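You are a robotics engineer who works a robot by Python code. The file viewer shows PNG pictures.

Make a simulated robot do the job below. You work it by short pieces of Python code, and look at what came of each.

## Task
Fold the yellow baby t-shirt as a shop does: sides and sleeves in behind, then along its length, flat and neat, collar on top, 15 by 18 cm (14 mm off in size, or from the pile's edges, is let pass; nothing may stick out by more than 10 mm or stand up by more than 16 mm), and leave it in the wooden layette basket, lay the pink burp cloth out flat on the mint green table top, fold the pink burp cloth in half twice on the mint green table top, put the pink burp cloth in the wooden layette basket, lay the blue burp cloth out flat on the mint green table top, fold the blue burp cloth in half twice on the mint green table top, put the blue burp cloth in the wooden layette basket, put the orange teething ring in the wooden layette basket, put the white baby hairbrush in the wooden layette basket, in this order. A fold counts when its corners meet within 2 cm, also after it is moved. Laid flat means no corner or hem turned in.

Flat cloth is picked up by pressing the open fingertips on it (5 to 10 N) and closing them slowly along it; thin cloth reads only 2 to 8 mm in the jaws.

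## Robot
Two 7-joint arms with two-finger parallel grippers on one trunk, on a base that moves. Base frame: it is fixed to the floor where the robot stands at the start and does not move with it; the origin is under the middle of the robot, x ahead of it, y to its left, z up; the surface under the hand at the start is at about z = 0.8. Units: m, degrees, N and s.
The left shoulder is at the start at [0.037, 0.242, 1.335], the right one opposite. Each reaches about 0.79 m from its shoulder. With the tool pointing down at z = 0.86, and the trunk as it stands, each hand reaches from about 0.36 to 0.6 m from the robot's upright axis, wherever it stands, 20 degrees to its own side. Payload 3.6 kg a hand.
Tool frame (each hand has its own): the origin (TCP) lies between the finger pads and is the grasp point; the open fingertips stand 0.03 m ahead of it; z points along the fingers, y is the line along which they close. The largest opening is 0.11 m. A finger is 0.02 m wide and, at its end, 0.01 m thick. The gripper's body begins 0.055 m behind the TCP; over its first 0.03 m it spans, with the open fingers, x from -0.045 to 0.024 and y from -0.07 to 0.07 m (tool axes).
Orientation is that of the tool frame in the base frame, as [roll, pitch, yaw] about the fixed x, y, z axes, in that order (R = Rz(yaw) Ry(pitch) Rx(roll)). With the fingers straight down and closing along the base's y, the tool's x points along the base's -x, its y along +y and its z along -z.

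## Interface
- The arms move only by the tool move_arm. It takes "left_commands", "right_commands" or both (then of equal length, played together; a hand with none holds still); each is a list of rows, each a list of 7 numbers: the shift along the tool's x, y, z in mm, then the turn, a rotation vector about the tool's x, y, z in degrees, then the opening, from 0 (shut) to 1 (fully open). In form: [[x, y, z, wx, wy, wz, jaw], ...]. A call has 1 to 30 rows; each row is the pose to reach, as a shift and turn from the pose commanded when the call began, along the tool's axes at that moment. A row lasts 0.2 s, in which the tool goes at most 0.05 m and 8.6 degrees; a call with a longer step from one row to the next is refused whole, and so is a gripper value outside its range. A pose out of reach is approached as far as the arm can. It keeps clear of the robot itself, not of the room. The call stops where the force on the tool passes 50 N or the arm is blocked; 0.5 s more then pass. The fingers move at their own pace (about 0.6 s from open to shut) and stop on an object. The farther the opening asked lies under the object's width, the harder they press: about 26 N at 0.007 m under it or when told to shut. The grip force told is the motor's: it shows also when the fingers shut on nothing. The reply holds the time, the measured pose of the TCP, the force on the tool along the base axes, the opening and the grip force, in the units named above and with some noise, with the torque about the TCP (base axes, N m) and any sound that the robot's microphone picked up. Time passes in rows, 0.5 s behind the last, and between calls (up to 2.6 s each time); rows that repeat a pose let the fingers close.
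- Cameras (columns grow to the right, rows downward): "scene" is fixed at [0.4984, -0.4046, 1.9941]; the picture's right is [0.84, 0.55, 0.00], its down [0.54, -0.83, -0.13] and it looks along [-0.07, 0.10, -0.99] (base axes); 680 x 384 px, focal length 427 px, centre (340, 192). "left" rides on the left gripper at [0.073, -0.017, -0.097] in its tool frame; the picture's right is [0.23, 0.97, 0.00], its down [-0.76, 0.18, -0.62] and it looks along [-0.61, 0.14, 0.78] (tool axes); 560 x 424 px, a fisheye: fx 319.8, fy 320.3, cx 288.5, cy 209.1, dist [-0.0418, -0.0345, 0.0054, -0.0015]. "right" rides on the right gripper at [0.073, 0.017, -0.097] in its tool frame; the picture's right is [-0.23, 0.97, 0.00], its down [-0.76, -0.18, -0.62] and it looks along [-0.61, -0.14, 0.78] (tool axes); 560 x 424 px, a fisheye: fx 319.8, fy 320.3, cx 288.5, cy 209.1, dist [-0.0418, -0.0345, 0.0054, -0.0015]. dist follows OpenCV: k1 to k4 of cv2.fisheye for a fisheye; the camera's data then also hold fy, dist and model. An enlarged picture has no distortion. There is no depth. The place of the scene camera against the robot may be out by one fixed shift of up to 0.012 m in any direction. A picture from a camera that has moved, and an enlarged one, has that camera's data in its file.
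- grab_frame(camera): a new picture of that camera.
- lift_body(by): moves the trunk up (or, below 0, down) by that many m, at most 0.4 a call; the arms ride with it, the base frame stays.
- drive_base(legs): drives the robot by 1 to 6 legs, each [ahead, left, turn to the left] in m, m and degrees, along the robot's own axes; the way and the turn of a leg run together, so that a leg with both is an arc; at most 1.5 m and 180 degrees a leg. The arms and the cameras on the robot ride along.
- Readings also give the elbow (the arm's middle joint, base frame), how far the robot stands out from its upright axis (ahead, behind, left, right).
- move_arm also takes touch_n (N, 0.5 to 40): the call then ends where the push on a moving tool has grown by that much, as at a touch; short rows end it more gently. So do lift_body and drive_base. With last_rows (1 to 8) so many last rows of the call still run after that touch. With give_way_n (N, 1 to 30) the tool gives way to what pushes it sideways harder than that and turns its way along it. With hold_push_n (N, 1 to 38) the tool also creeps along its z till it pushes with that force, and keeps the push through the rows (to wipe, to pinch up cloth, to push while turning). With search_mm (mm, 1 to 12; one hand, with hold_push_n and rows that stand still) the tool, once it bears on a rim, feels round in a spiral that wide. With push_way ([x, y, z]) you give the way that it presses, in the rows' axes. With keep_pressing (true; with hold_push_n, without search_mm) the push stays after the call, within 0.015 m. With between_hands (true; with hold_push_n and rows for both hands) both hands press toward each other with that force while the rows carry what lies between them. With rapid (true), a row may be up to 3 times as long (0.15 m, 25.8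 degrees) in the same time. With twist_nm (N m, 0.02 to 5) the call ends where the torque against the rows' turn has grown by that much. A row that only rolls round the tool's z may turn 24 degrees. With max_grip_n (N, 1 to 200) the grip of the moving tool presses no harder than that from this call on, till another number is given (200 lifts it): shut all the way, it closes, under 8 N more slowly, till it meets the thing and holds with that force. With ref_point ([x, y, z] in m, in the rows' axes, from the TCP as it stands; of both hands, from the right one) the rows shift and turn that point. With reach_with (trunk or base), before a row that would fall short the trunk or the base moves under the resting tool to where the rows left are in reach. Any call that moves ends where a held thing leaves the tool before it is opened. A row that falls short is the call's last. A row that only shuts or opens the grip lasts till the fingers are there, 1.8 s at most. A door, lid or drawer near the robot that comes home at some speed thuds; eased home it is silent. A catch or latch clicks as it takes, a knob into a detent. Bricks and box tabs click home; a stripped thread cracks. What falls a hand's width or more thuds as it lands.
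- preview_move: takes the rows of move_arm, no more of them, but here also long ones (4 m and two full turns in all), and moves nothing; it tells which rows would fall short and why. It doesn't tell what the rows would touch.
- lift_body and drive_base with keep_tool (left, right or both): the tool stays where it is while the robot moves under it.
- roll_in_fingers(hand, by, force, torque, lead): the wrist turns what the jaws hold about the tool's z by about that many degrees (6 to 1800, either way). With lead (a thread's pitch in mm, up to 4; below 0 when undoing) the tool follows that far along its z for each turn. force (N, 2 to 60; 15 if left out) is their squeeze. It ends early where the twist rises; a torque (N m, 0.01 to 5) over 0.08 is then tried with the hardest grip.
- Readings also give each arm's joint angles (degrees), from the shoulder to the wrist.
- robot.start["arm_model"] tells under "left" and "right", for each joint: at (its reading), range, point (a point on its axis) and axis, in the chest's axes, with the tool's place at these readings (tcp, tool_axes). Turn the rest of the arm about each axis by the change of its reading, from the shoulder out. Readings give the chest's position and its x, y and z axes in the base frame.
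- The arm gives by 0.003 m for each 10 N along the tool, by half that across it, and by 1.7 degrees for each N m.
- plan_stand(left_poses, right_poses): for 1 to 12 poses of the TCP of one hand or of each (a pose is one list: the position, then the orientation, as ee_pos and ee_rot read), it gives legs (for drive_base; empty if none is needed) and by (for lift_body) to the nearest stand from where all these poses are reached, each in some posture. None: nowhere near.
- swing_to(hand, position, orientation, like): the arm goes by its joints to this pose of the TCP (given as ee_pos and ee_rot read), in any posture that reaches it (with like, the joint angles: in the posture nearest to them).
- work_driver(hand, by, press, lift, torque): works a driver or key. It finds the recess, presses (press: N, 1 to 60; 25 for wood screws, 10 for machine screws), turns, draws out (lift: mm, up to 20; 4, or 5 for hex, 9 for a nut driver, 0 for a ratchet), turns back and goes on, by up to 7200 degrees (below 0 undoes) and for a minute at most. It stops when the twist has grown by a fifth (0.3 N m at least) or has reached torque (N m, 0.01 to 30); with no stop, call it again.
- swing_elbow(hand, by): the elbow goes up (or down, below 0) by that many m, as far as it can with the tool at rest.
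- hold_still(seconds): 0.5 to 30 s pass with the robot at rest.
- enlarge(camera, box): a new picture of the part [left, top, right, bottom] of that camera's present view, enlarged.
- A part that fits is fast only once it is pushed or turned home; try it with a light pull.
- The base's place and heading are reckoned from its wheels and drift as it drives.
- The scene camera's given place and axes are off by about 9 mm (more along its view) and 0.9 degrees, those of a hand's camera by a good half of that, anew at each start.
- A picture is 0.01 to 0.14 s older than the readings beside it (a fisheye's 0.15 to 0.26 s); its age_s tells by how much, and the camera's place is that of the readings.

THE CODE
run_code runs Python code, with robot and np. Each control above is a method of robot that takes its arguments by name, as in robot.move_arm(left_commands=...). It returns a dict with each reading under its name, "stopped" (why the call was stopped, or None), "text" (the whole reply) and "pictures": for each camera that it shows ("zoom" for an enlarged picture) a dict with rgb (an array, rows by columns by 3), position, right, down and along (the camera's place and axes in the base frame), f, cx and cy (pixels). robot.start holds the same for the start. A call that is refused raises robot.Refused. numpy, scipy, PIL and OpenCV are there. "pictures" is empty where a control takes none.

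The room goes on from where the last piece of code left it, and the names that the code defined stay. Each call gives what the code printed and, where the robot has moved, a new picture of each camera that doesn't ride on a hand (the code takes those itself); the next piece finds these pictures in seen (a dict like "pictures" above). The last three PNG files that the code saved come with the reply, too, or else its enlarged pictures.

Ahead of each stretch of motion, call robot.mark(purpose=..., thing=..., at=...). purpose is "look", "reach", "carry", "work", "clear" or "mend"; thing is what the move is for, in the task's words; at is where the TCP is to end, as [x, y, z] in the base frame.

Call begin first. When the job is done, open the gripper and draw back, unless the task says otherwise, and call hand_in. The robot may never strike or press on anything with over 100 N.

Request:
begin()

```text
The code runs in /workdir/runs/start0.
clock: 0.0
left_ee_pos: [0.279, -0.0553, 1.0454]
left_ee_rot: [179.7, -0.3, -179.8]
left_ft_force: [0.0, 0.0, 0.0]
left_ft_torque: [0.0, 0.0, 0.0]
left_width: 0.11
left_gripper_force: 0.1
left_joint angles: [64.7, 2.8, -85.1, 109.0, 109.9, -127.5, 148.0]
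left_elbow: [0.3149, 0.2281, 1.1899]
right_ee_pos: [0.2381, -0.3311, 1.0352]
right_ee_rot: [179.6, -0.3, -179.8]
right_ft_force: [0.0, 0.0, 0.0]
right_ft_torque: [0.0, 0.0, 0.0]
right_width: 0.11
right_gripper_force: 0.1
right_joint angles: [-12.6, 42.1, 8.2, 143.0, 156.5, 164.0, 138.1]
right_elbow: [0.005, -0.454, 1.107]
trunk travel left (down, up): [-0.449, 0.314]
robot x, y, heading: [-0.0009, -0.0026, 0.2]
stands out: [0.39, 0.28, 0.3, 0.53]
chest position: [0.0176, -0.0003, 1.3353]
chest axes: [[0.9989, 0.0, -0.0476], [0.0, 1.0, 0.0002], [0.0476, -0.0002, 0.9989]]
at 0 s; pictures: scene
```

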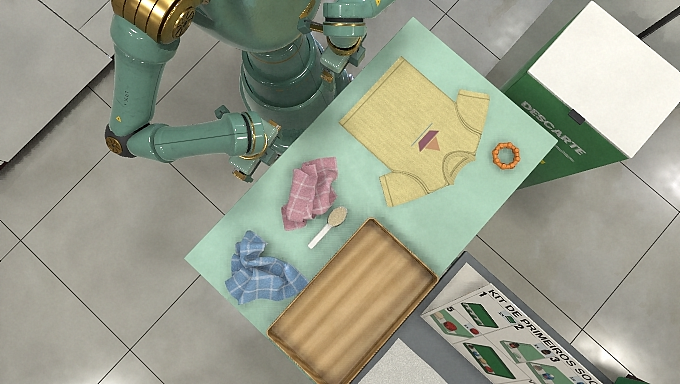

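```python
import json
print(robot.start.keys())
print({k:(v if k!='pictures' else None) for k,v in robot.start.items() if k not in ('text',)})
p=robot.start['pictures']['scene']
print({k:v for k,v in p.items() if k!='rgb'})
r=robot.enlarge(camera='scene', box=[320,30,540,230])
print({k:v for k,v in r['pictures']['zoom'].items() if k!='rgb'}, r['pictures']['zoom']['rgb'].shape)
r2=robot.enlarge(camera='scene', box=[190,130,400,330])
r3=robot.enlarge(camera='scene', box=[250,200,470,384])
```

```text
dict_keys(['stopped', 'text', 'clock', 'left_ee_pos', 'left_ee_rot', 'left_ft_force', 'left_ft_torque', 'left_width', 'left_gripper_force', 'left_joint angles', 'left_elbow', 'right_ee_pos', 'right_ee_rot', 'right_ft_force', 'right_ft_torque', 'right_width', 'right_gripper_force', 'right_joint angles', 'right_elbow', 'trunk travel left (down, up)', 'robot x, y, heading', 'stands out', 'chest position', 'chest axes', 'pictures', 'arm_model'])
{'stopped': None, 'clock': 0.0, 'left_ee_pos': [0.279, -0.0553, 1.0454], 'left_ee_rot': [179.7, -0.3, -179.8], 'left_ft_force': [0.0, 0.0, 0.0], 'left_ft_torque': [0.0, 0.0, 0.0], 'left_width': 0.11, 'left_gripper_force': 0.1, 'left_joint angles': [64.7, 2.8, -85.1, 109.0, 109.9, -127.5, 148.0], 'left_elbow': [0.3149, 0.2281, 1.1899], 'right_ee_pos': [0.2381, -0.3311, 1.0352], 'right_ee_rot': [179.6, -0.3, -179.8], 'right_ft_force': [0.0, 0.0, 0.0], 'right_ft_torque': [0.0, 0.0, 0.0], 'right_width': 0.11, 'right_gripper_force': 0.1, 'right_joint angles': [-12.6, 42.1, 8.2, 143.0, 156.5, 164.0, 138.1], 'right_elbow': [0.005, -0.454, 1.107], 'trunk travel left (down, up)': [-0.449, 0.314], 'robot x, y, heading': [-0.0009, -0.0026, 0.2], 'stands out': [0.39, 0.28, 0.3, 0.53], 'chest position': [0.0176, -0.0003, 1.3353], 'chest axes': [[0.9989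, 0.0, -0.0476], [0.0, 1.0, 0.0002], [0.0476, -0.0002, 0.9989]], 'pictures': None, 'arm_model': {'left': {'at': [64.68, 2.77, -85.09, 108.96, 109.87, -127.47, 147.97], 'range': [[-66.0, 170.0], [-23.0, 147.0], [-147.0, 147.0], [2.0, 144.0], [-164.0, 164.0], [-164.0, 164.0], [-172.0, 172.0]], 'point': [[0.0196, 0.1739, 0.0002], [0.0196, 0.242, 0.0002], [0.1041, 0.2465, -0.0398], [0.3037, 0.228, -0.1313], [0.3093, 0.1317, -0.1248], [0.2666, -0.0557, -0.087], [0.269, -0.0555, -0.142]], 'axis': [[0.0, -1.0, 0.0002], [0.4273, 0.0002, 0.9041], [-0.903, -0.0482, 0.4268], [-0.422, -0.0857, -0.9025], [0.2177, 0.9568, -0.1927], [-0.4835, 0.7301, 0.4829], [-0.0431, -0.0043, 0.9991]], 'slides': [False, False, False, False, False, False, False], 'tcp': [0.2748, -0.0549, -0.2769], 'tool_axes': [[-0.9991, -0.0042, -0.0431], [-0.0044, 1.0, 0.0041], [0.0431, 0.0043, -0.9991]]}, 'right': {'at': [-12.57, 42.15, 8.19, 143.04, 156.5, 163.99, 138.12], 'range': [[-66.0, 170.0], [-23.0, 147.0], [-147.0, 147.0], [2.0, 144.0], [-164.0, 164.0], [-164.0, 164.0], [-172.0, 172.0]], 'point': [[0.0196, -0.1734, 0.0003], [0.0196, -0.2415, 0.0003], [0.0045, -0.3043, -0.0674], [-0.0019, -0.454, -0.229], [0.0848, -0.4246, -0.198], [0.2262, -0.332, -0.0991], [0.2286, -0.3316, -0.1541]], 'axis': [[0.0, -1.0, 0.0002], [-0.9761, 0.0, 0.2174], [-0.1612, -0.6712, -0.7235], [0.0053, -0.7337, 0.6794], [0.7222, 0.4728, 0.5049], [0.5958, 0.6506, -0.4708], [0.0424, 0.007, -0.9991]], 'slides': [False, False, False, False, False, False, False], 'tcp': [0.2343, -0.3307, -0.2889], 'tool_axes': [[-0.9991, -0.0042, -0.0424], [-0.0045, 1.0, 0.0068], [0.0424, 0.007, -0.9991]]}}}
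{'position': array([ 0.4984, -0.4046,  1.9941]), 'right': array([0.8365, 0.548 , 0.    ]), 'down': array([ 0.5437, -0.8299, -0.1251]), 'along': array([-0.0685,  0.1046, -0.9921]), 'f': 426.8, 'cx': 340.0, 'cy': 192.0, 'age_s': 0.049}
{'position': array([ 0.4984, -0.4046,  1.9941]), 'right': array([0.8365, 0.548 , 0.    ]), 'down': array([ 0.5437, -0.8299, -0.1251]), 'along': array([-0.0685,  0.1046, -0.9921]), 'f': 819.4, 'cx': 167.2, 'cy': 311.0, 'age_s': 0.049} (384, 680, 3)
at 0 s; pictures: 002_zoom.png, 003_zoom.png, 004_zoom.png
```

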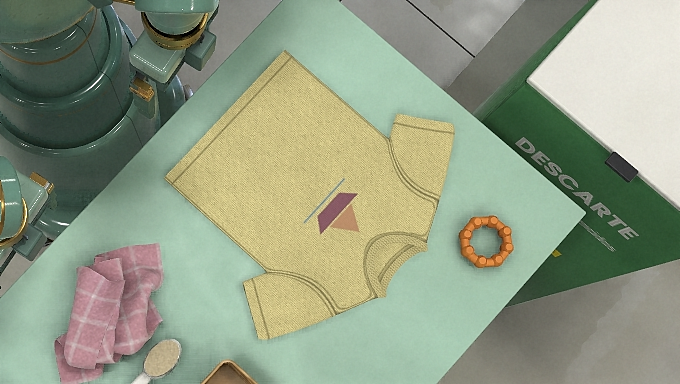

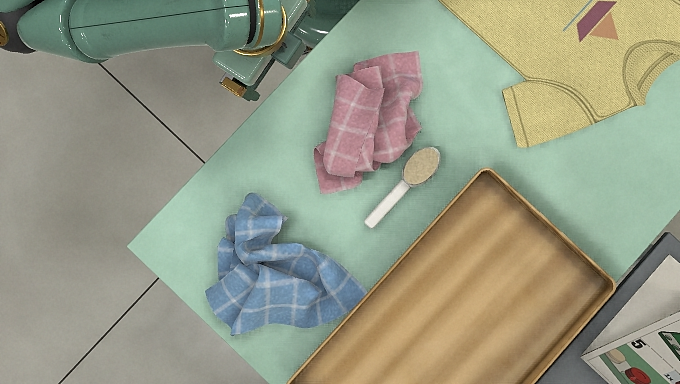

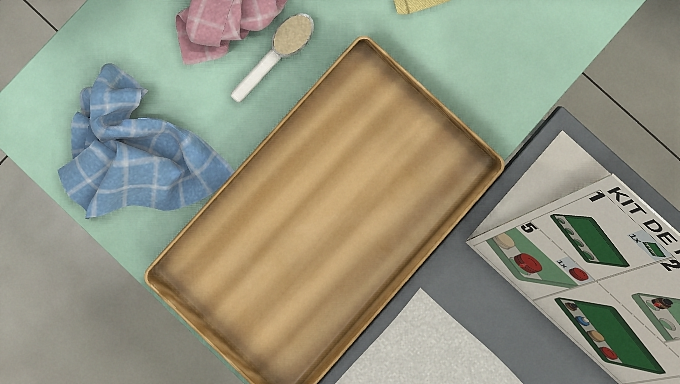

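```python
import cv2
from PIL import Image, ImageDraw
from scipy.spatial.transform import Rotation as Rot
def ray(p,u,v):
    if 'dist' in p and p.get('dist') is not None:
        K=np.array([[p['f'],0,p['cx']],[0,p.get('fy',p['f']),p['cy']],[0,0,1]])
        q=cv2.fisheye.undistortPoints(np.array([[[u,v]]],float),K,np.array(p['dist'],float))[0,0]
        a,b=q
    else:
        a=(u-p['cx'])/p['f']; b=(v-p['cy'])/p['f']
    d=np.array(p['along'])+a*np.array(p['right'])+b*np.array(p['down'])
    return d/np.linalg.norm(d)
def px2w(p,u,v,z=0.8):
    d=ray(p,u,v); o=np.array(p['position']); return o+d*(z-o[2])/d[2]
def w2px(p,P):
    P=np.asarray(P,float); d=P-np.array(p['position'])
    x=d@np.array(p['right']); y=d@np.array(p['down']); z=d@np.array(p['along'])
    if 'dist' in p and p.get('dist') is not None:
        r=np.hypot(x,y)+1e-12; th=np.arctan2(r,z); k=p['dist']
        td=th*(1+k[0]*th**2+k[1]*th**4+k[2]*th**6+k[3]*th**8)
        u=p['cx']+p['f']*td*x/r; v=p['cy']+p.get('fy',p['f'])*td*y/r
        bad=th>1.25
        u=np.where(bad,-1e4,u); v=np.where(bad,-1e4,v)
        return np.stack([u,v],-1)
    return np.stack([p['cx']+p['f']*x/z,p['cy']+p['f']*y/z],-1)
def ortho(pics,xr,yr,z=0.8,res=0.001):
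    # image: up = +x, left = +y
    xs=np.arange(xr[1],xr[0],-res); ys=np.arange(yr[1],yr[0],-res)
    X,Y=np.meshgrid(xs,ys,indexing='ij'); P=np.stack([X,Y,np.full_like(X,z)],-1)
    out=np.zeros(X.shape+(3,),np.uint8)
    for p in pics:
        uv=w2px(p,P).astype(np.float32)
        h,w=p['rgb'].shape[:2]
        m=(uv[...,0]>=1)&(uv[...,0]<w-2)&(uv[...,1]>=1)&(uv[...,1]<h-2)
        im=cv2.remap(np.ascontiguousarray(p['rgb']),uv[...,0],uv[...,1],cv2.INTER_CUBIC)
        out[m]=im[m]
    return out
def gridimg(img,xr,yr,res,step=0.05,name=None,pts=()):
    im=Image.fromarray(img).convert('RGBA'); ov=Image.new('RGBA',im.size,(0,0,0,0)); d=ImageDraw.Draw(ov)
    for x in np.arange(np.ceil(xr[0]/step)*step,xr[1],step):
        r=(xr[1]-x)/res; d.line([(0,r),(im.size[0],r)],fill=(0,0,0,55)); d.text((2,r+1),f'{x:.2f}',fill=(200,0,0,255))
    for y in np.arange(np.ceil(yr[0]/step)*step,yr[1],step):
        c=(yr[1]-y)/res; d.line([(c,0),(c,im.size[1])],fill=(0,0,0,55)); d.text((c+2,2),f'{y:.2f}',fill=(0,0,200,255))
    for q in pts:
        c=(yr[1]-q[1])/res; r=(xr[1]-q[0])/res; d.ellipse([c-3,r-3,c+3,r+3],outline=(255,0,0,255))
    im=Image.alpha_composite(im,ov).convert('RGB')
    if name: im.save(name)
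    return im
def scene_tiles(xr,yr,z=0.8,zoom=4):
    base=robot.grab_frame(camera='scene')['pictures']['scene']
    W=680/zoom;H=384/zoom
    xs=np.linspace(xr[0],xr[1],40); ys=np.linspace(yr[0],yr[1],40)
    X,Y=np.meshgrid(xs,ys); uv=w2px(base,np.stack([X,Y,np.full_like(X,z)],-1)).reshape(-1,2)
    uv=uv[(uv[:,0]>0)&(uv[:,0]<680)&(uv[:,1]>0)&(uv[:,1]<384)]
    u0,v0=uv.min(0); u1,v1=uv.max(0)
    pics=[base]
    u=u0-2
    while u<u1:
        v=v0-2
        while v<v1:
            a=min(max(u,0),680-W); b=min(max(v,0),384-H)
            if ((uv[:,0]>a-3)&(uv[:,0]<a+W+3)&(uv[:,1]>b-3)&(uv[:,1]<b+H+3)).any():
                pics.append(robot.enlarge(camera='scene',box=[int(a),int(b),int(a+W),int(b+H)])['pictures']['zoom'])
            v+=H-4
        u+=W-4
    return pics
xr=(0.2,0.95); yr=(-0.85,0.35)
T0=scene_tiles(xr,yr)
print(len(T0))
gridimg(ortho(T0,xr,yr),xr,yr,0.001,name='top.png')
for c in ('left','right'):
    q=robot.grab_frame(camera=c)['pictures'][c]; Image.fromarray(q['rgb']).save(c+'.png')
    print({k:v for k,v in q.items() if k!='rgb'})
    globals()['H0'+c]=q
```

```text
16
{'position': array([ 0.2068, -0.0728,  1.1427]), 'right': array([-0.2314,  0.9729,  0.0063]), 'down': array([0.7638, 0.1776, 0.6205]), 'along': array([ 0.6025,  0.1484, -0.7842]), 'f': 319.8, 'cx': 288.5, 'cy': 209.1, 'fy': 320.3, 'dist': array([-0.0418, -0.0345,  0.0054, -0.0015]), 'model': 'fisheye', 'age_s': 0.223}
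{'position': array([ 0.1658, -0.3155,  1.1329]), 'right': array([0.2234, 0.9748, 0.0068]), 'down': array([ 0.7656, -0.1798,  0.6177]), 'along': array([ 0.6033, -0.1327, -0.7864]), 'f': 319.8, 'cx': 288.5, 'cy': 209.1, 'fy': 320.3, 'dist': array([-0.0418, -0.0345,  0.0054, -0.0015]), 'model': 'fisheye', 'age_s': 0.201}
at 0 s; pictures: top.png, left.png, right.png
```

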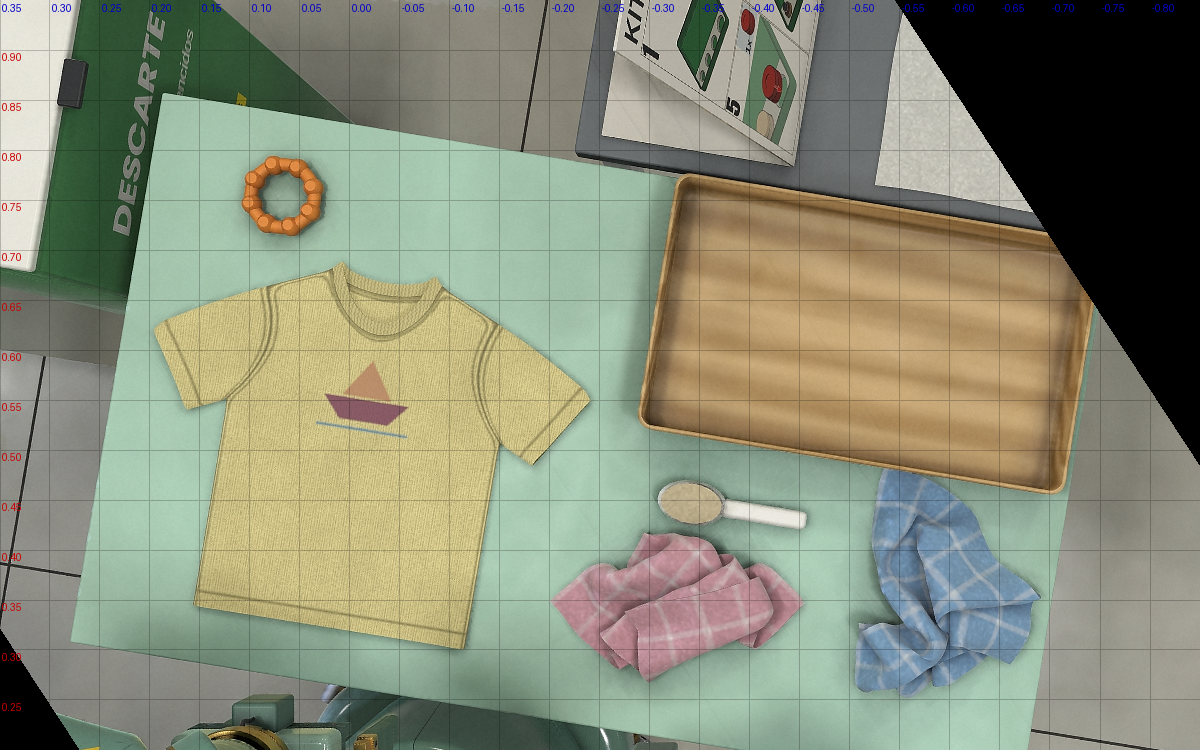

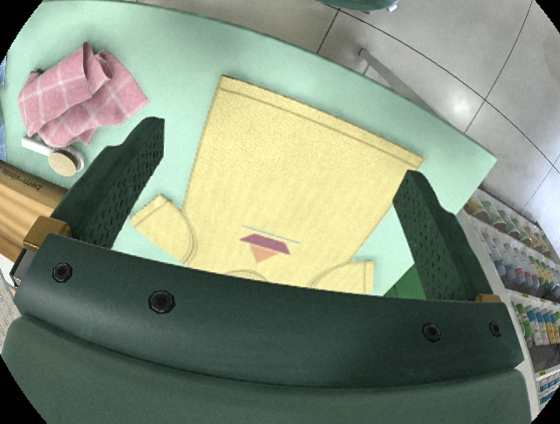

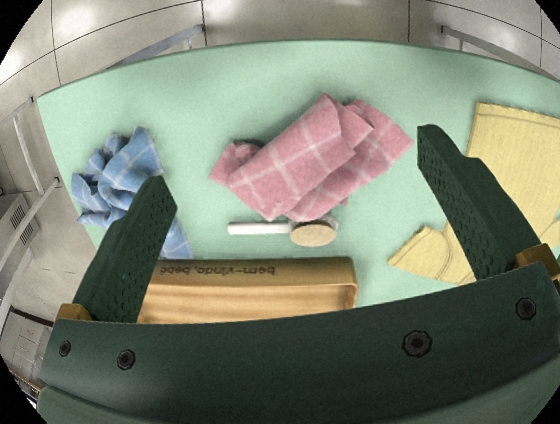

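```python
gridimg(ortho(T0,(0.22,0.52),(-0.72,-0.17),res=0.0005),(0.22,0.52),(-0.72,-0.17),0.0005,name='a.png')
z=robot.enlarge(camera='right', box=[200,80,420,260])['pictures']['zoom']; Image.fromarray(z['rgb']).resize((1120,848),Image.LANCZOS).save('b.png')
print({k:v for k,v in z.items() if k!='rgb'})
z=robot.enlarge(camera='right', box=[50,110,230,270])['pictures']['zoom']; Image.fromarray(z['rgb']).resize((1120,848),Image.LANCZOS).save('c.png')
```

```text
{'position': array([ 0.1658, -0.3155,  1.1329]), 'right': array([0.2234, 0.9748, 0.0068]), 'down': array([ 0.7656, -0.1798,  0.6177]), 'along': array([ 0.6033, -0.1327, -0.7864]), 'f': 717.9, 'cx': 219.2, 'cy': 385.0, 'age_s': 0.201}
at 0 s; pictures: a.png, b.png, c.png
```

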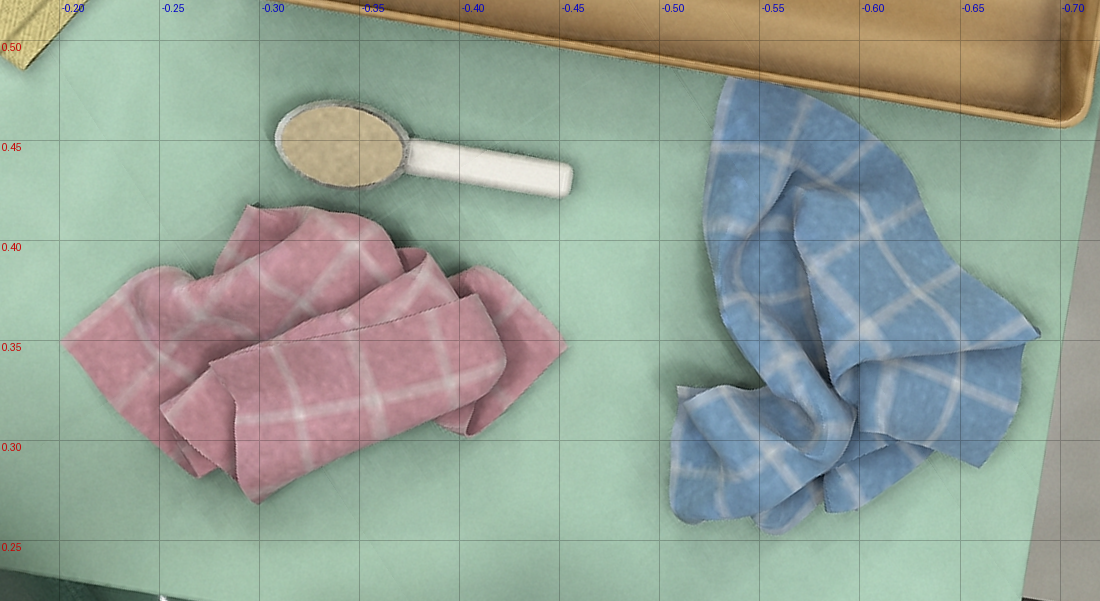

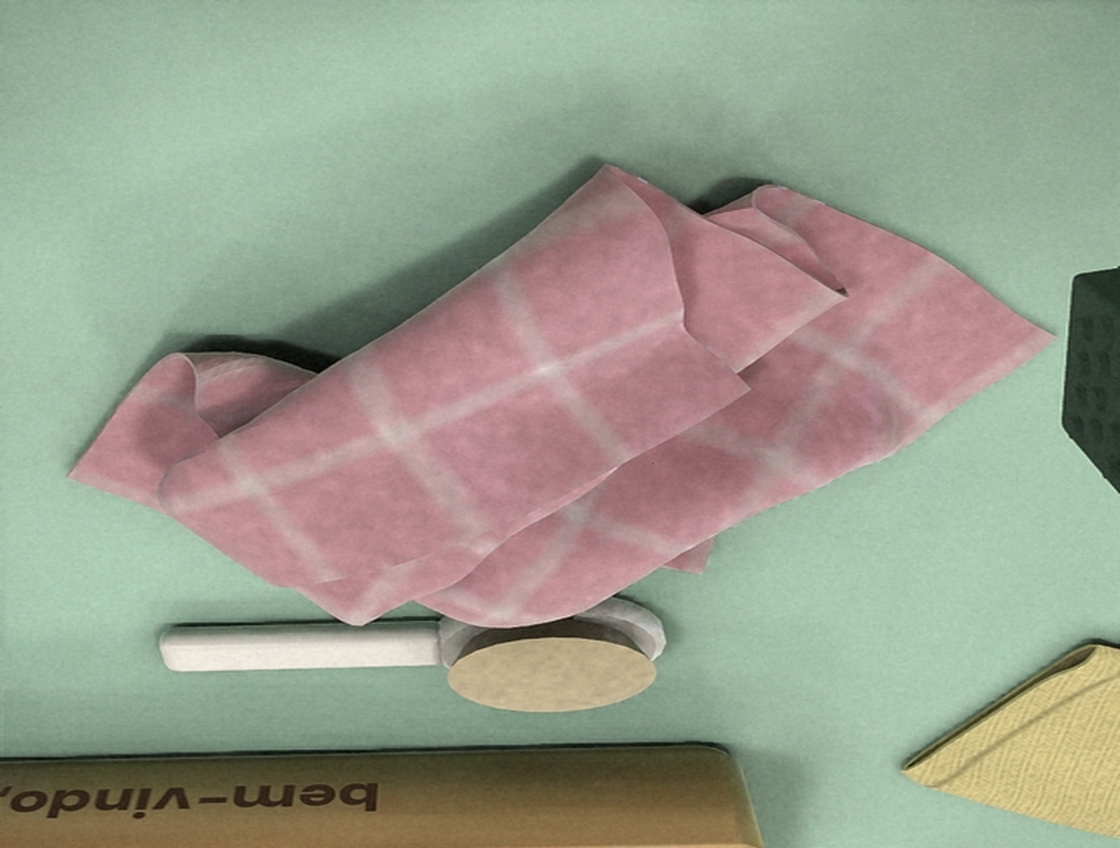

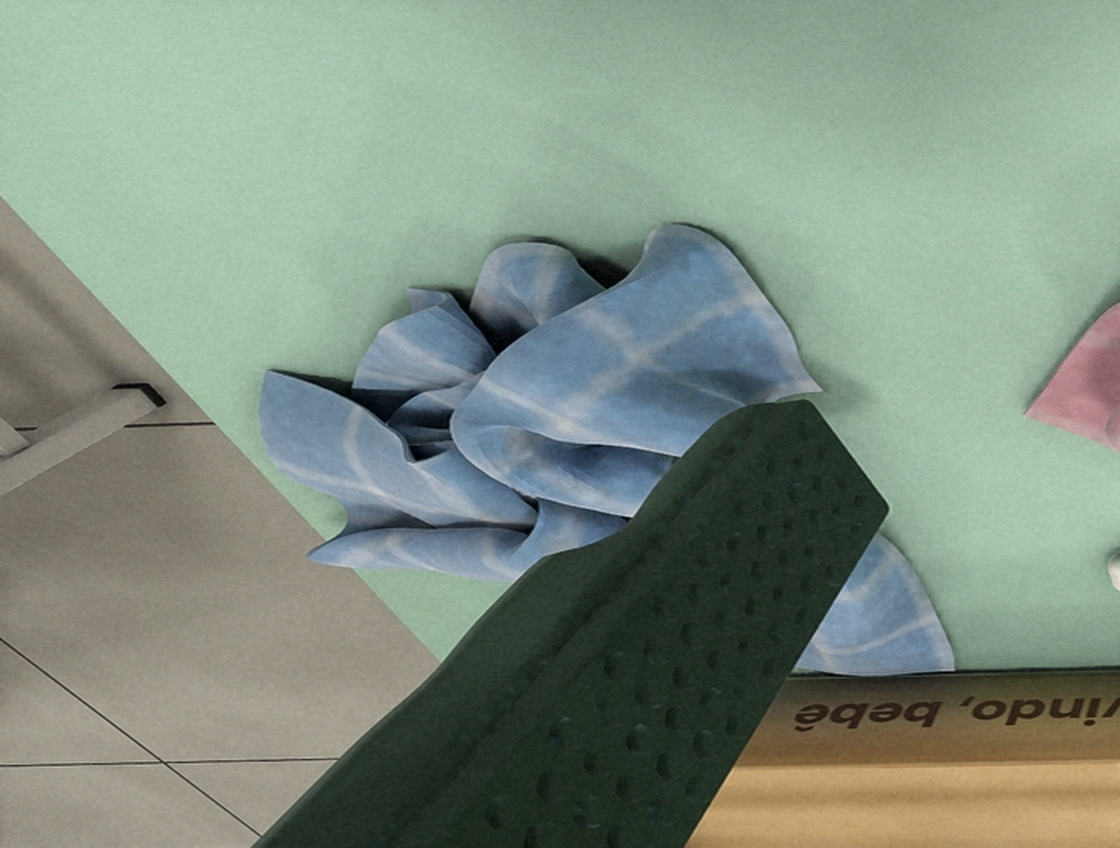

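```python
def zoom(cam,box,name=None,scale=2):
    z=robot.enlarge(camera=cam, box=[int(b) for b in box])['pictures']['zoom']
    if name:
        im=Image.fromarray(z['rgb']); im.resize((int(im.size[0]*scale),int(im.size[1]*scale)),Image.LANCZOS).save(name)
    return z
Z1=zoom('left',[200,55,440,200],'a.png')
Z2=zoom('right',[380,200,480,290],'b.png')
Z3=zoom('scene',[430,85,543,200],'c.png')
```

```text
at 0 s; pictures: a.png, b.png, c.png
```

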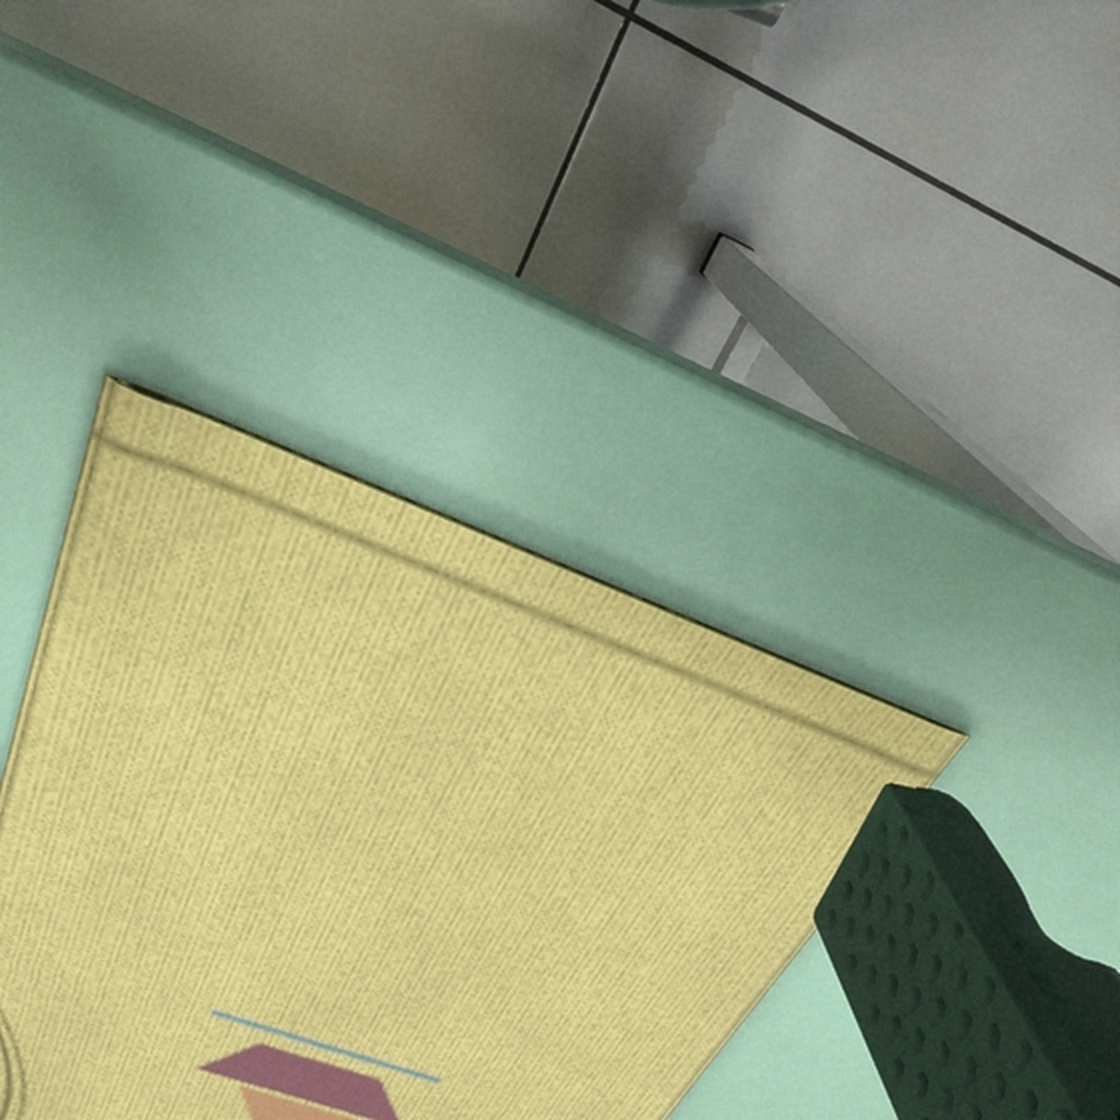

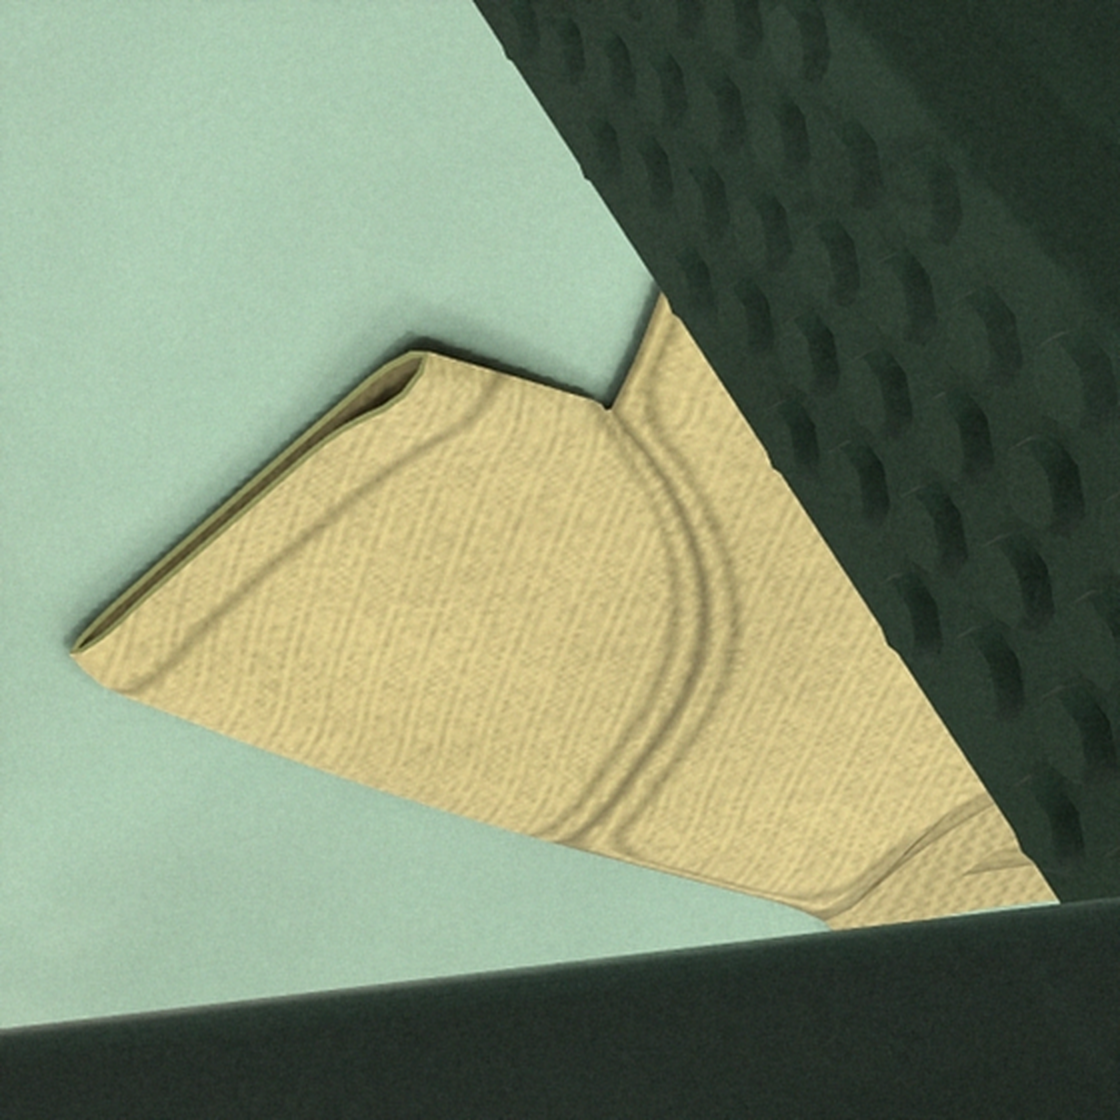

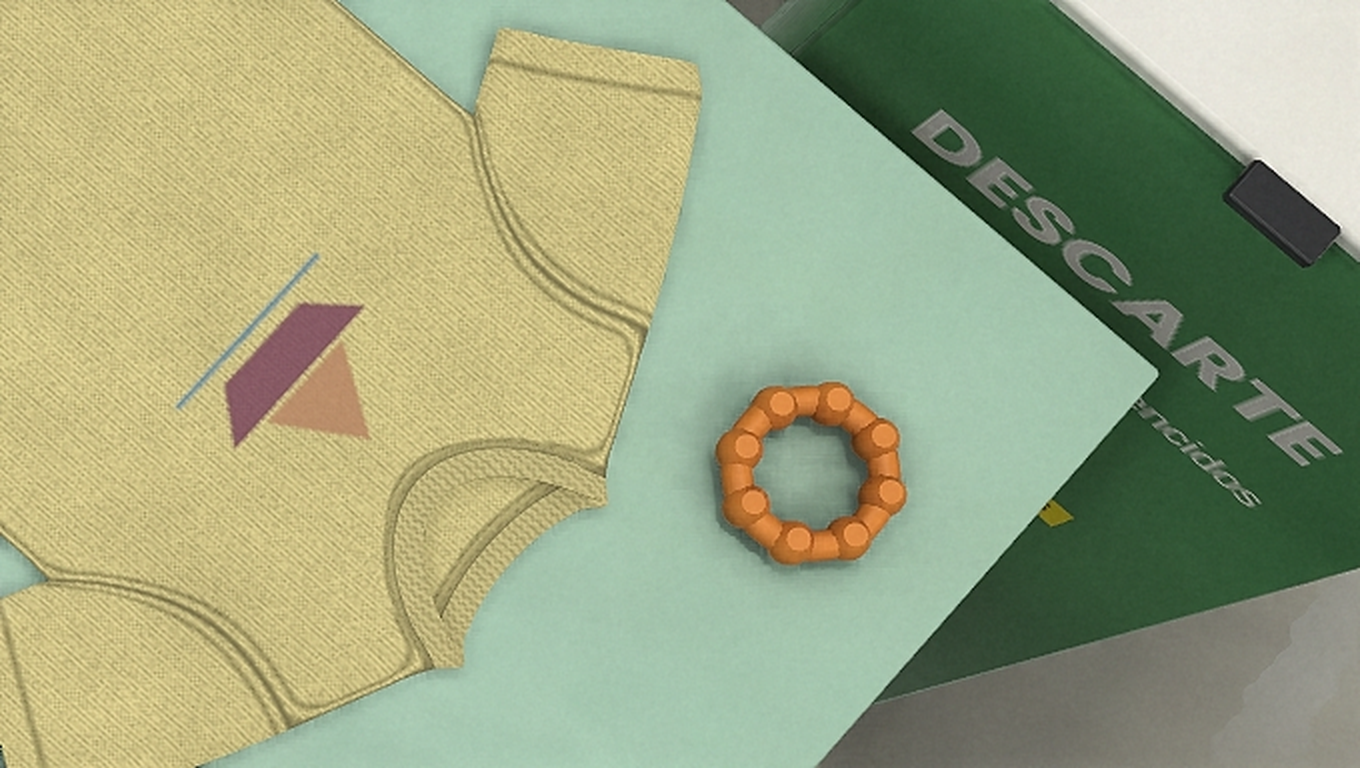

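```python
def hand_tiles(cam,boxes=((0,0,300,230),(260,0,560,230),(130,0,430,230),(0,120,280,330),(280,120,560,330),(140,120,420,330))):
    base=robot.grab_frame(camera=cam)['pictures'][cam]
    return [base]+[zoom(cam,b) for b in boxes]
HL0=hand_tiles('left'); HR0=hand_tiles('right')
xr=(0.15,0.75); yr=(-0.75,0.35)
gridimg(ortho(HL0,xr,yr),xr,yr,0.001,name='a.png')
gridimg(ortho(HR0,xr,yr),xr,yr,0.001,name='b.png')
gridimg(ortho(T0,xr,yr),xr,yr,0.001,name='c.png')
```

```text
at 0 s; pictures: a.png, b.png, c.png
```

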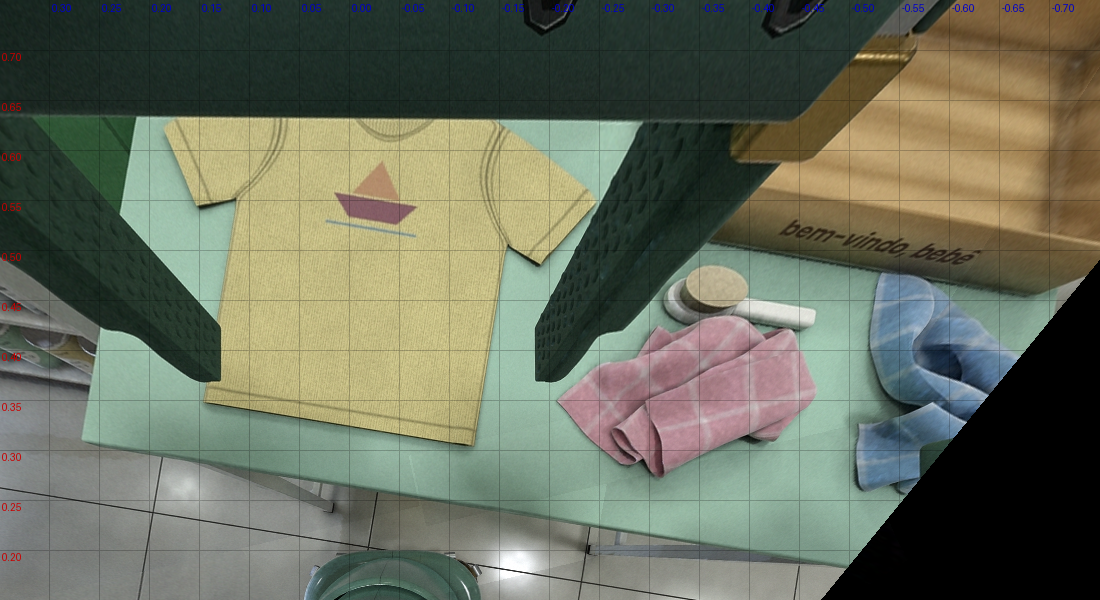

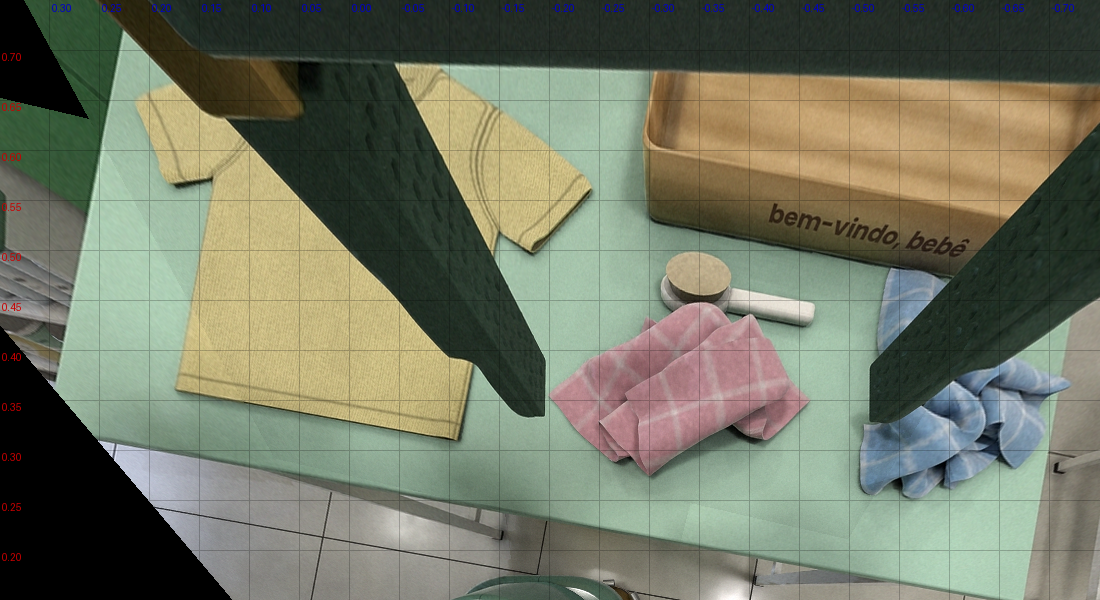

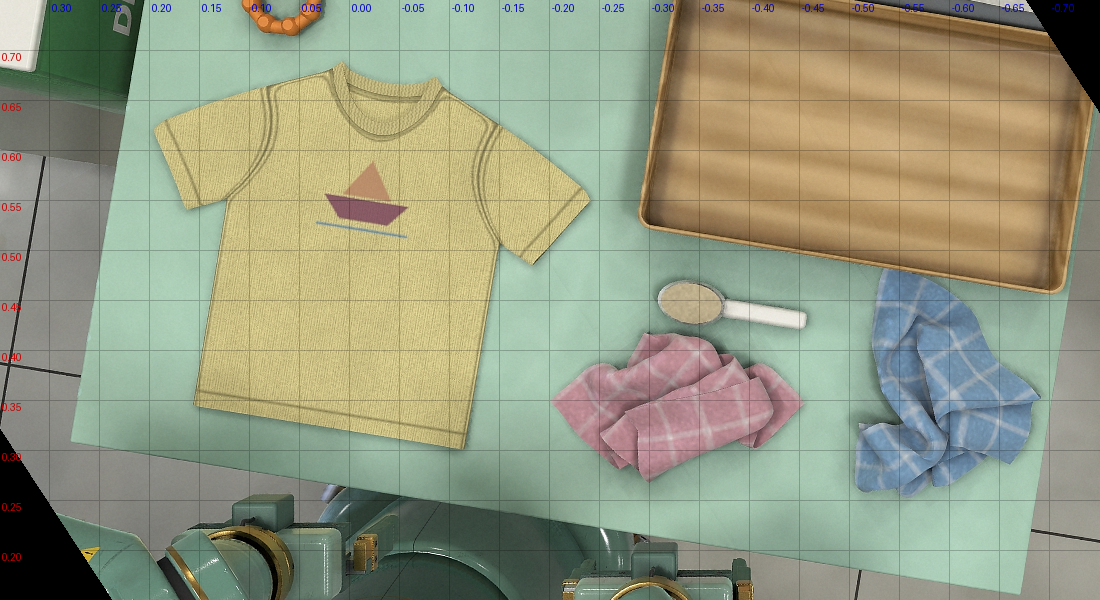

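```python
import shutil,os
print(shutil.which('gcc'),shutil.which('cc'),os.cpu_count())
TH=np.radians(-9.5)
U=np.array([np.cos(TH),np.sin(TH),0]); V=np.array([-np.sin(TH),np.cos(TH),0]); Z=np.array([0,0,1.])
def T2W(u,v,z=0.8): return u*U+v*V+z*Z
def W2T(P): P=np.asarray(P,float); return np.array([P[:2]@U[:2],P[:2]@V[:2]]+([P[2]] if len(P)>2 else []))
AM=robot.start['arm_model']
def fk_chest(side,q):
    m=AM[side]; R=np.eye(3); t=np.zeros(3); pts=[];axs=[]
    for i in range(7):
        a=np.array(m['axis'][i]);a=a/np.linalg.norm(a);p=np.array(m['point'][i])
        pts.append(R@p+t); axs.append(R@a)
        Ri=Rot.from_rotvec(a*np.radians(q[i]-m['at'][i])).as_matrix()
        t=R@(p-Ri@p)+t; R=R@Ri
    return R@np.array(m['tcp'])+t, R@np.array(m['tool_axes']).T, np.array(pts), np.array(axs)
def chest(st): return np.array(st['chest position']), np.array(st['chest axes']).T
S=robot.start
for s in ('left','right'):
    p,R,pts,axs=fk_chest(s,S[s+'_joint angles']); c,Rc=chest(S)
    print(Rc@p+c,S[s+'_ee_pos'],Rot.from_matrix(Rc@R).as_euler('xyz',degrees=True), Rc@pts[3]+c)
    print(np.linalg.norm(np.diff(np.vstack([pts,p]),axis=0),axis=1))
    p,R,pts,axs=fk_chest(s,[0]*7); print(np.round(pts,3),np.round(axs,2),p,np.round(R,2))
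for x in (0.55,0.6,0.65,0.7,0.75,0.8):
    r=robot.plan_stand(left_poses=[[x,0.1,0.83,180,0,180]])
    print(x,{k:v for k,v in r.items() if k not in('pictures',)} if r else r)
```

```text
None None 2
[ 0.27894087 -0.05489503  1.0456668 ] [0.279, -0.0553, 1.0454] [ 179.7170563    -0.24113657 -179.76364103] [0.31477066 0.22788973 1.18982289]
[0.0681     0.09359754 0.22035122 0.09668144 0.19588489 0.0550527
 0.13502596]
[[ 0.02   0.174  0.   ]
 [ 0.02   0.242  0.   ]
 [ 0.02   0.242 -0.093]
 [ 0.049  0.242 -0.312]
 [ 0.02   0.242 -0.404]
 [ 0.02   0.242 -0.6  ]
 [ 0.02   0.242 -0.655]] [[ 0.   -1.    0.  ]
 [ 1.    0.    0.  ]
 [-0.    0.    1.  ]
 [ 0.   -1.    0.  ]
 [-0.    0.    1.  ]
 [-0.   -0.87  0.5 ]
 [-0.    0.    1.  ]] [ 0.01985582  0.24181585 -0.78995538] [[-1. -0.  0.]
 [-0.  1. -0.]
 [-0. -0. -1.]]
[ 0.23773776 -0.33086491  1.035223  ] [0.2381, -0.3311, 1.0352] [ 179.53583338   -0.35606862 -179.79151775] [ 0.00463351 -0.45405843  1.10639325]
[0.0681     0.09356891 0.22037606 0.09665532 0.19583138 0.05505379
 0.13492346]
[[ 0.02  -0.173  0.   ]
 [ 0.02  -0.241  0.   ]
 [ 0.02  -0.242 -0.093]
 [ 0.049 -0.242 -0.312]
 [ 0.02  -0.242 -0.404]
 [ 0.02  -0.242 -0.6  ]
 [ 0.02  -0.242 -0.655]] [[ 0.   -1.    0.  ]
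 [-1.   -0.   -0.  ]
 [ 0.   -0.   -1.  ]
 [-0.   -1.    0.  ]
 [ 0.   -0.   -1.  ]
 [ 0.   -0.87 -0.5 ]
 [ 0.   -0.   -1.  ]] [ 0.01970497 -0.24163191 -0.78967649] [[-1. -0.  0.]
 [ 0.  1. -0.]
 [-0. -0. -1.]]
0.55 {'stopped': None, 'text': 'legs: []\nby: -0.3', 'legs': [], 'by': -0.3}
0.6 {'stopped': None, 'text': 'legs: [[0.075, 0.0, 0.0]]\nby: -0.2', 'legs': [[0.075, 0.0, 0.0]], 'by': -0.2}
0.65 {'stopped': None, 'text': 'legs: [[0.15, 0.0, 0.0]]\nby: -0.2', 'legs': [[0.15, 0.0, 0.0]], 'by': -0.2}
0.7 {'stopped': None, 'text': 'legs: [[0.15, -0.075, 0.0]]\nby: -0.2', 'legs': [[0.15, -0.075, 0.0]], 'by': -0.2}
0.75 {'stopped': None, 'text': 'legs: [[0.15, 0.0, 0.0], [0.0, 0.0, -15.0]]\nby: -0.2', 'legs': [[0.15, 0.0, 0.0], [0.0, 0.0, -15.0]], 'by': -0.2}
0.8 {'stopped': None, 'text': 'legs: [[0.15, 0.0, 0.0], [0.0, 0.0, -30.0]]\nby: -0.2', 'legs': [[0.15, 0.0, 0.0], [0.0, 0.0, -30.0]], 'by': -0.2}
at 0 s; pictures: scene
```

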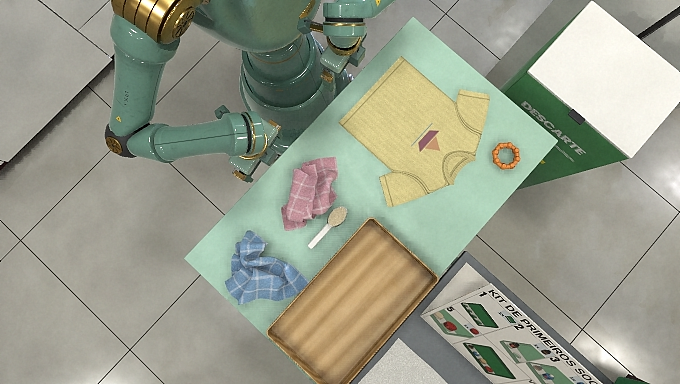

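```python
ST={'s':robot.start}
def Rof(rpy): return Rot.from_euler('xyz',rpy,degrees=True).as_matrix()
def rpy(R): return Rot.from_matrix(R).as_euler('xyz',degrees=True)
R0=np.array([[-1,0,0],[0,1,0],[0,0,-1.]])
def Rz(a): return Rot.from_euler('z',a,degrees=True).as_matrix()
def tool(yaw=0,tilt=0,az=0):
    # yaw: turn about vertical from table-aligned (closing along v, camera toward robot); fingers lean by tilt toward table azimuth az (0=+u, 90=+v)
    R=Rz(yaw+np.degrees(TH))@R0
    d=np.cos(np.radians(az))*U+np.sin(np.radians(az))*V
    ax=np.cross(-Z,d)
    return Rot.from_rotvec(ax*np.radians(tilt)).as_matrix()@R
CMD={s:(np.array(S[s+'_ee_pos']),Rof(S[s+'_ee_rot'])) for s in('left','right')}
JAW={'left':1.0,'right':1.0}
def row(side,p,R,jaw):
    p0,Rr=CMD[side]
    return list(map(float,np.r_[Rr.T@(np.asarray(p)-p0)*1000,Rot.from_matrix(Rr.T@R).as_rotvec(degrees=True),jaw]))
for u,v,t in [(0.33,0.2,0),(0.5,0.2,0),(0.55,0.2,0),(0.6,0.2,0),(0.66,0.2,30),(0.70,0.2,30),(0.75,0.2,40)]:
    r=robot.preview_move(left_commands=[row('left',T2W(u,v,0.83),tool(0,t,0),1)])
    print(u,v,t,r['text'])
```

```text
0.33 0.2 0 every row is in reach
0.5 0.2 0 every row is in reach
0.55 0.2 0 left hand would fall short: row 1 (row 1: the arm is stretched; short by 0.044 m and 1.0 degrees; the last pose is in reach with the trunk moved by -0.15 m; with reach_with the robot looks for a place from which the rows are in reach)
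0.6 0.2 0 left hand would fall short: row 1 (row 1: the arm is stretched; short by 0.096 m and 2.0 degrees; the last pose is in reach with the trunk moved by -0.25 m; with reach_with the robot looks for a place from which the rows are in reach)
0.66 0.2 30 left hand would fall short: row 1 (row 1: the arm is stretched; short by 0.081 m and 5.0 degrees; the last pose is in reach with the trunk moved by -0.2 m; with reach_with the robot looks for a place from which the rows are in reach)
0.7 0.2 30 left hand would fall short: row 1 (row 1: the arm is stretched; short by 0.126 m and 8.0 degrees; the last pose is in reach with the trunk moved by -0.25 m; with reach_with the robot looks for a place from which the rows are in reach)
0.75 0.2 40 left hand would fall short: row 1 (row 1: the arm is stretched; short by 0.162 m and 12.0 degrees; the last pose is in reach with the trunk moved by -0.3 m; with reach_with the robot looks for a place from which the rows are in reach)
at 0 s; pictures: scene
```

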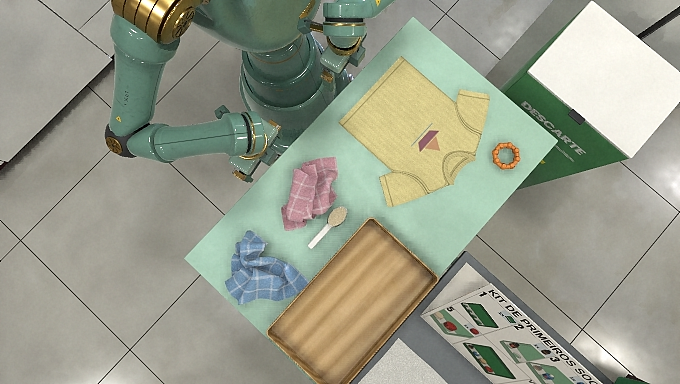

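```python
z=zoom('scene',[90,0,420,190],'a.png')
z=zoom('scene',[215,0,400,150],'b.png')
z=zoom('right',[150,0,450,100],'c.png')
```

```text
at 0 s; pictures: a.png, b.png, c.png
```

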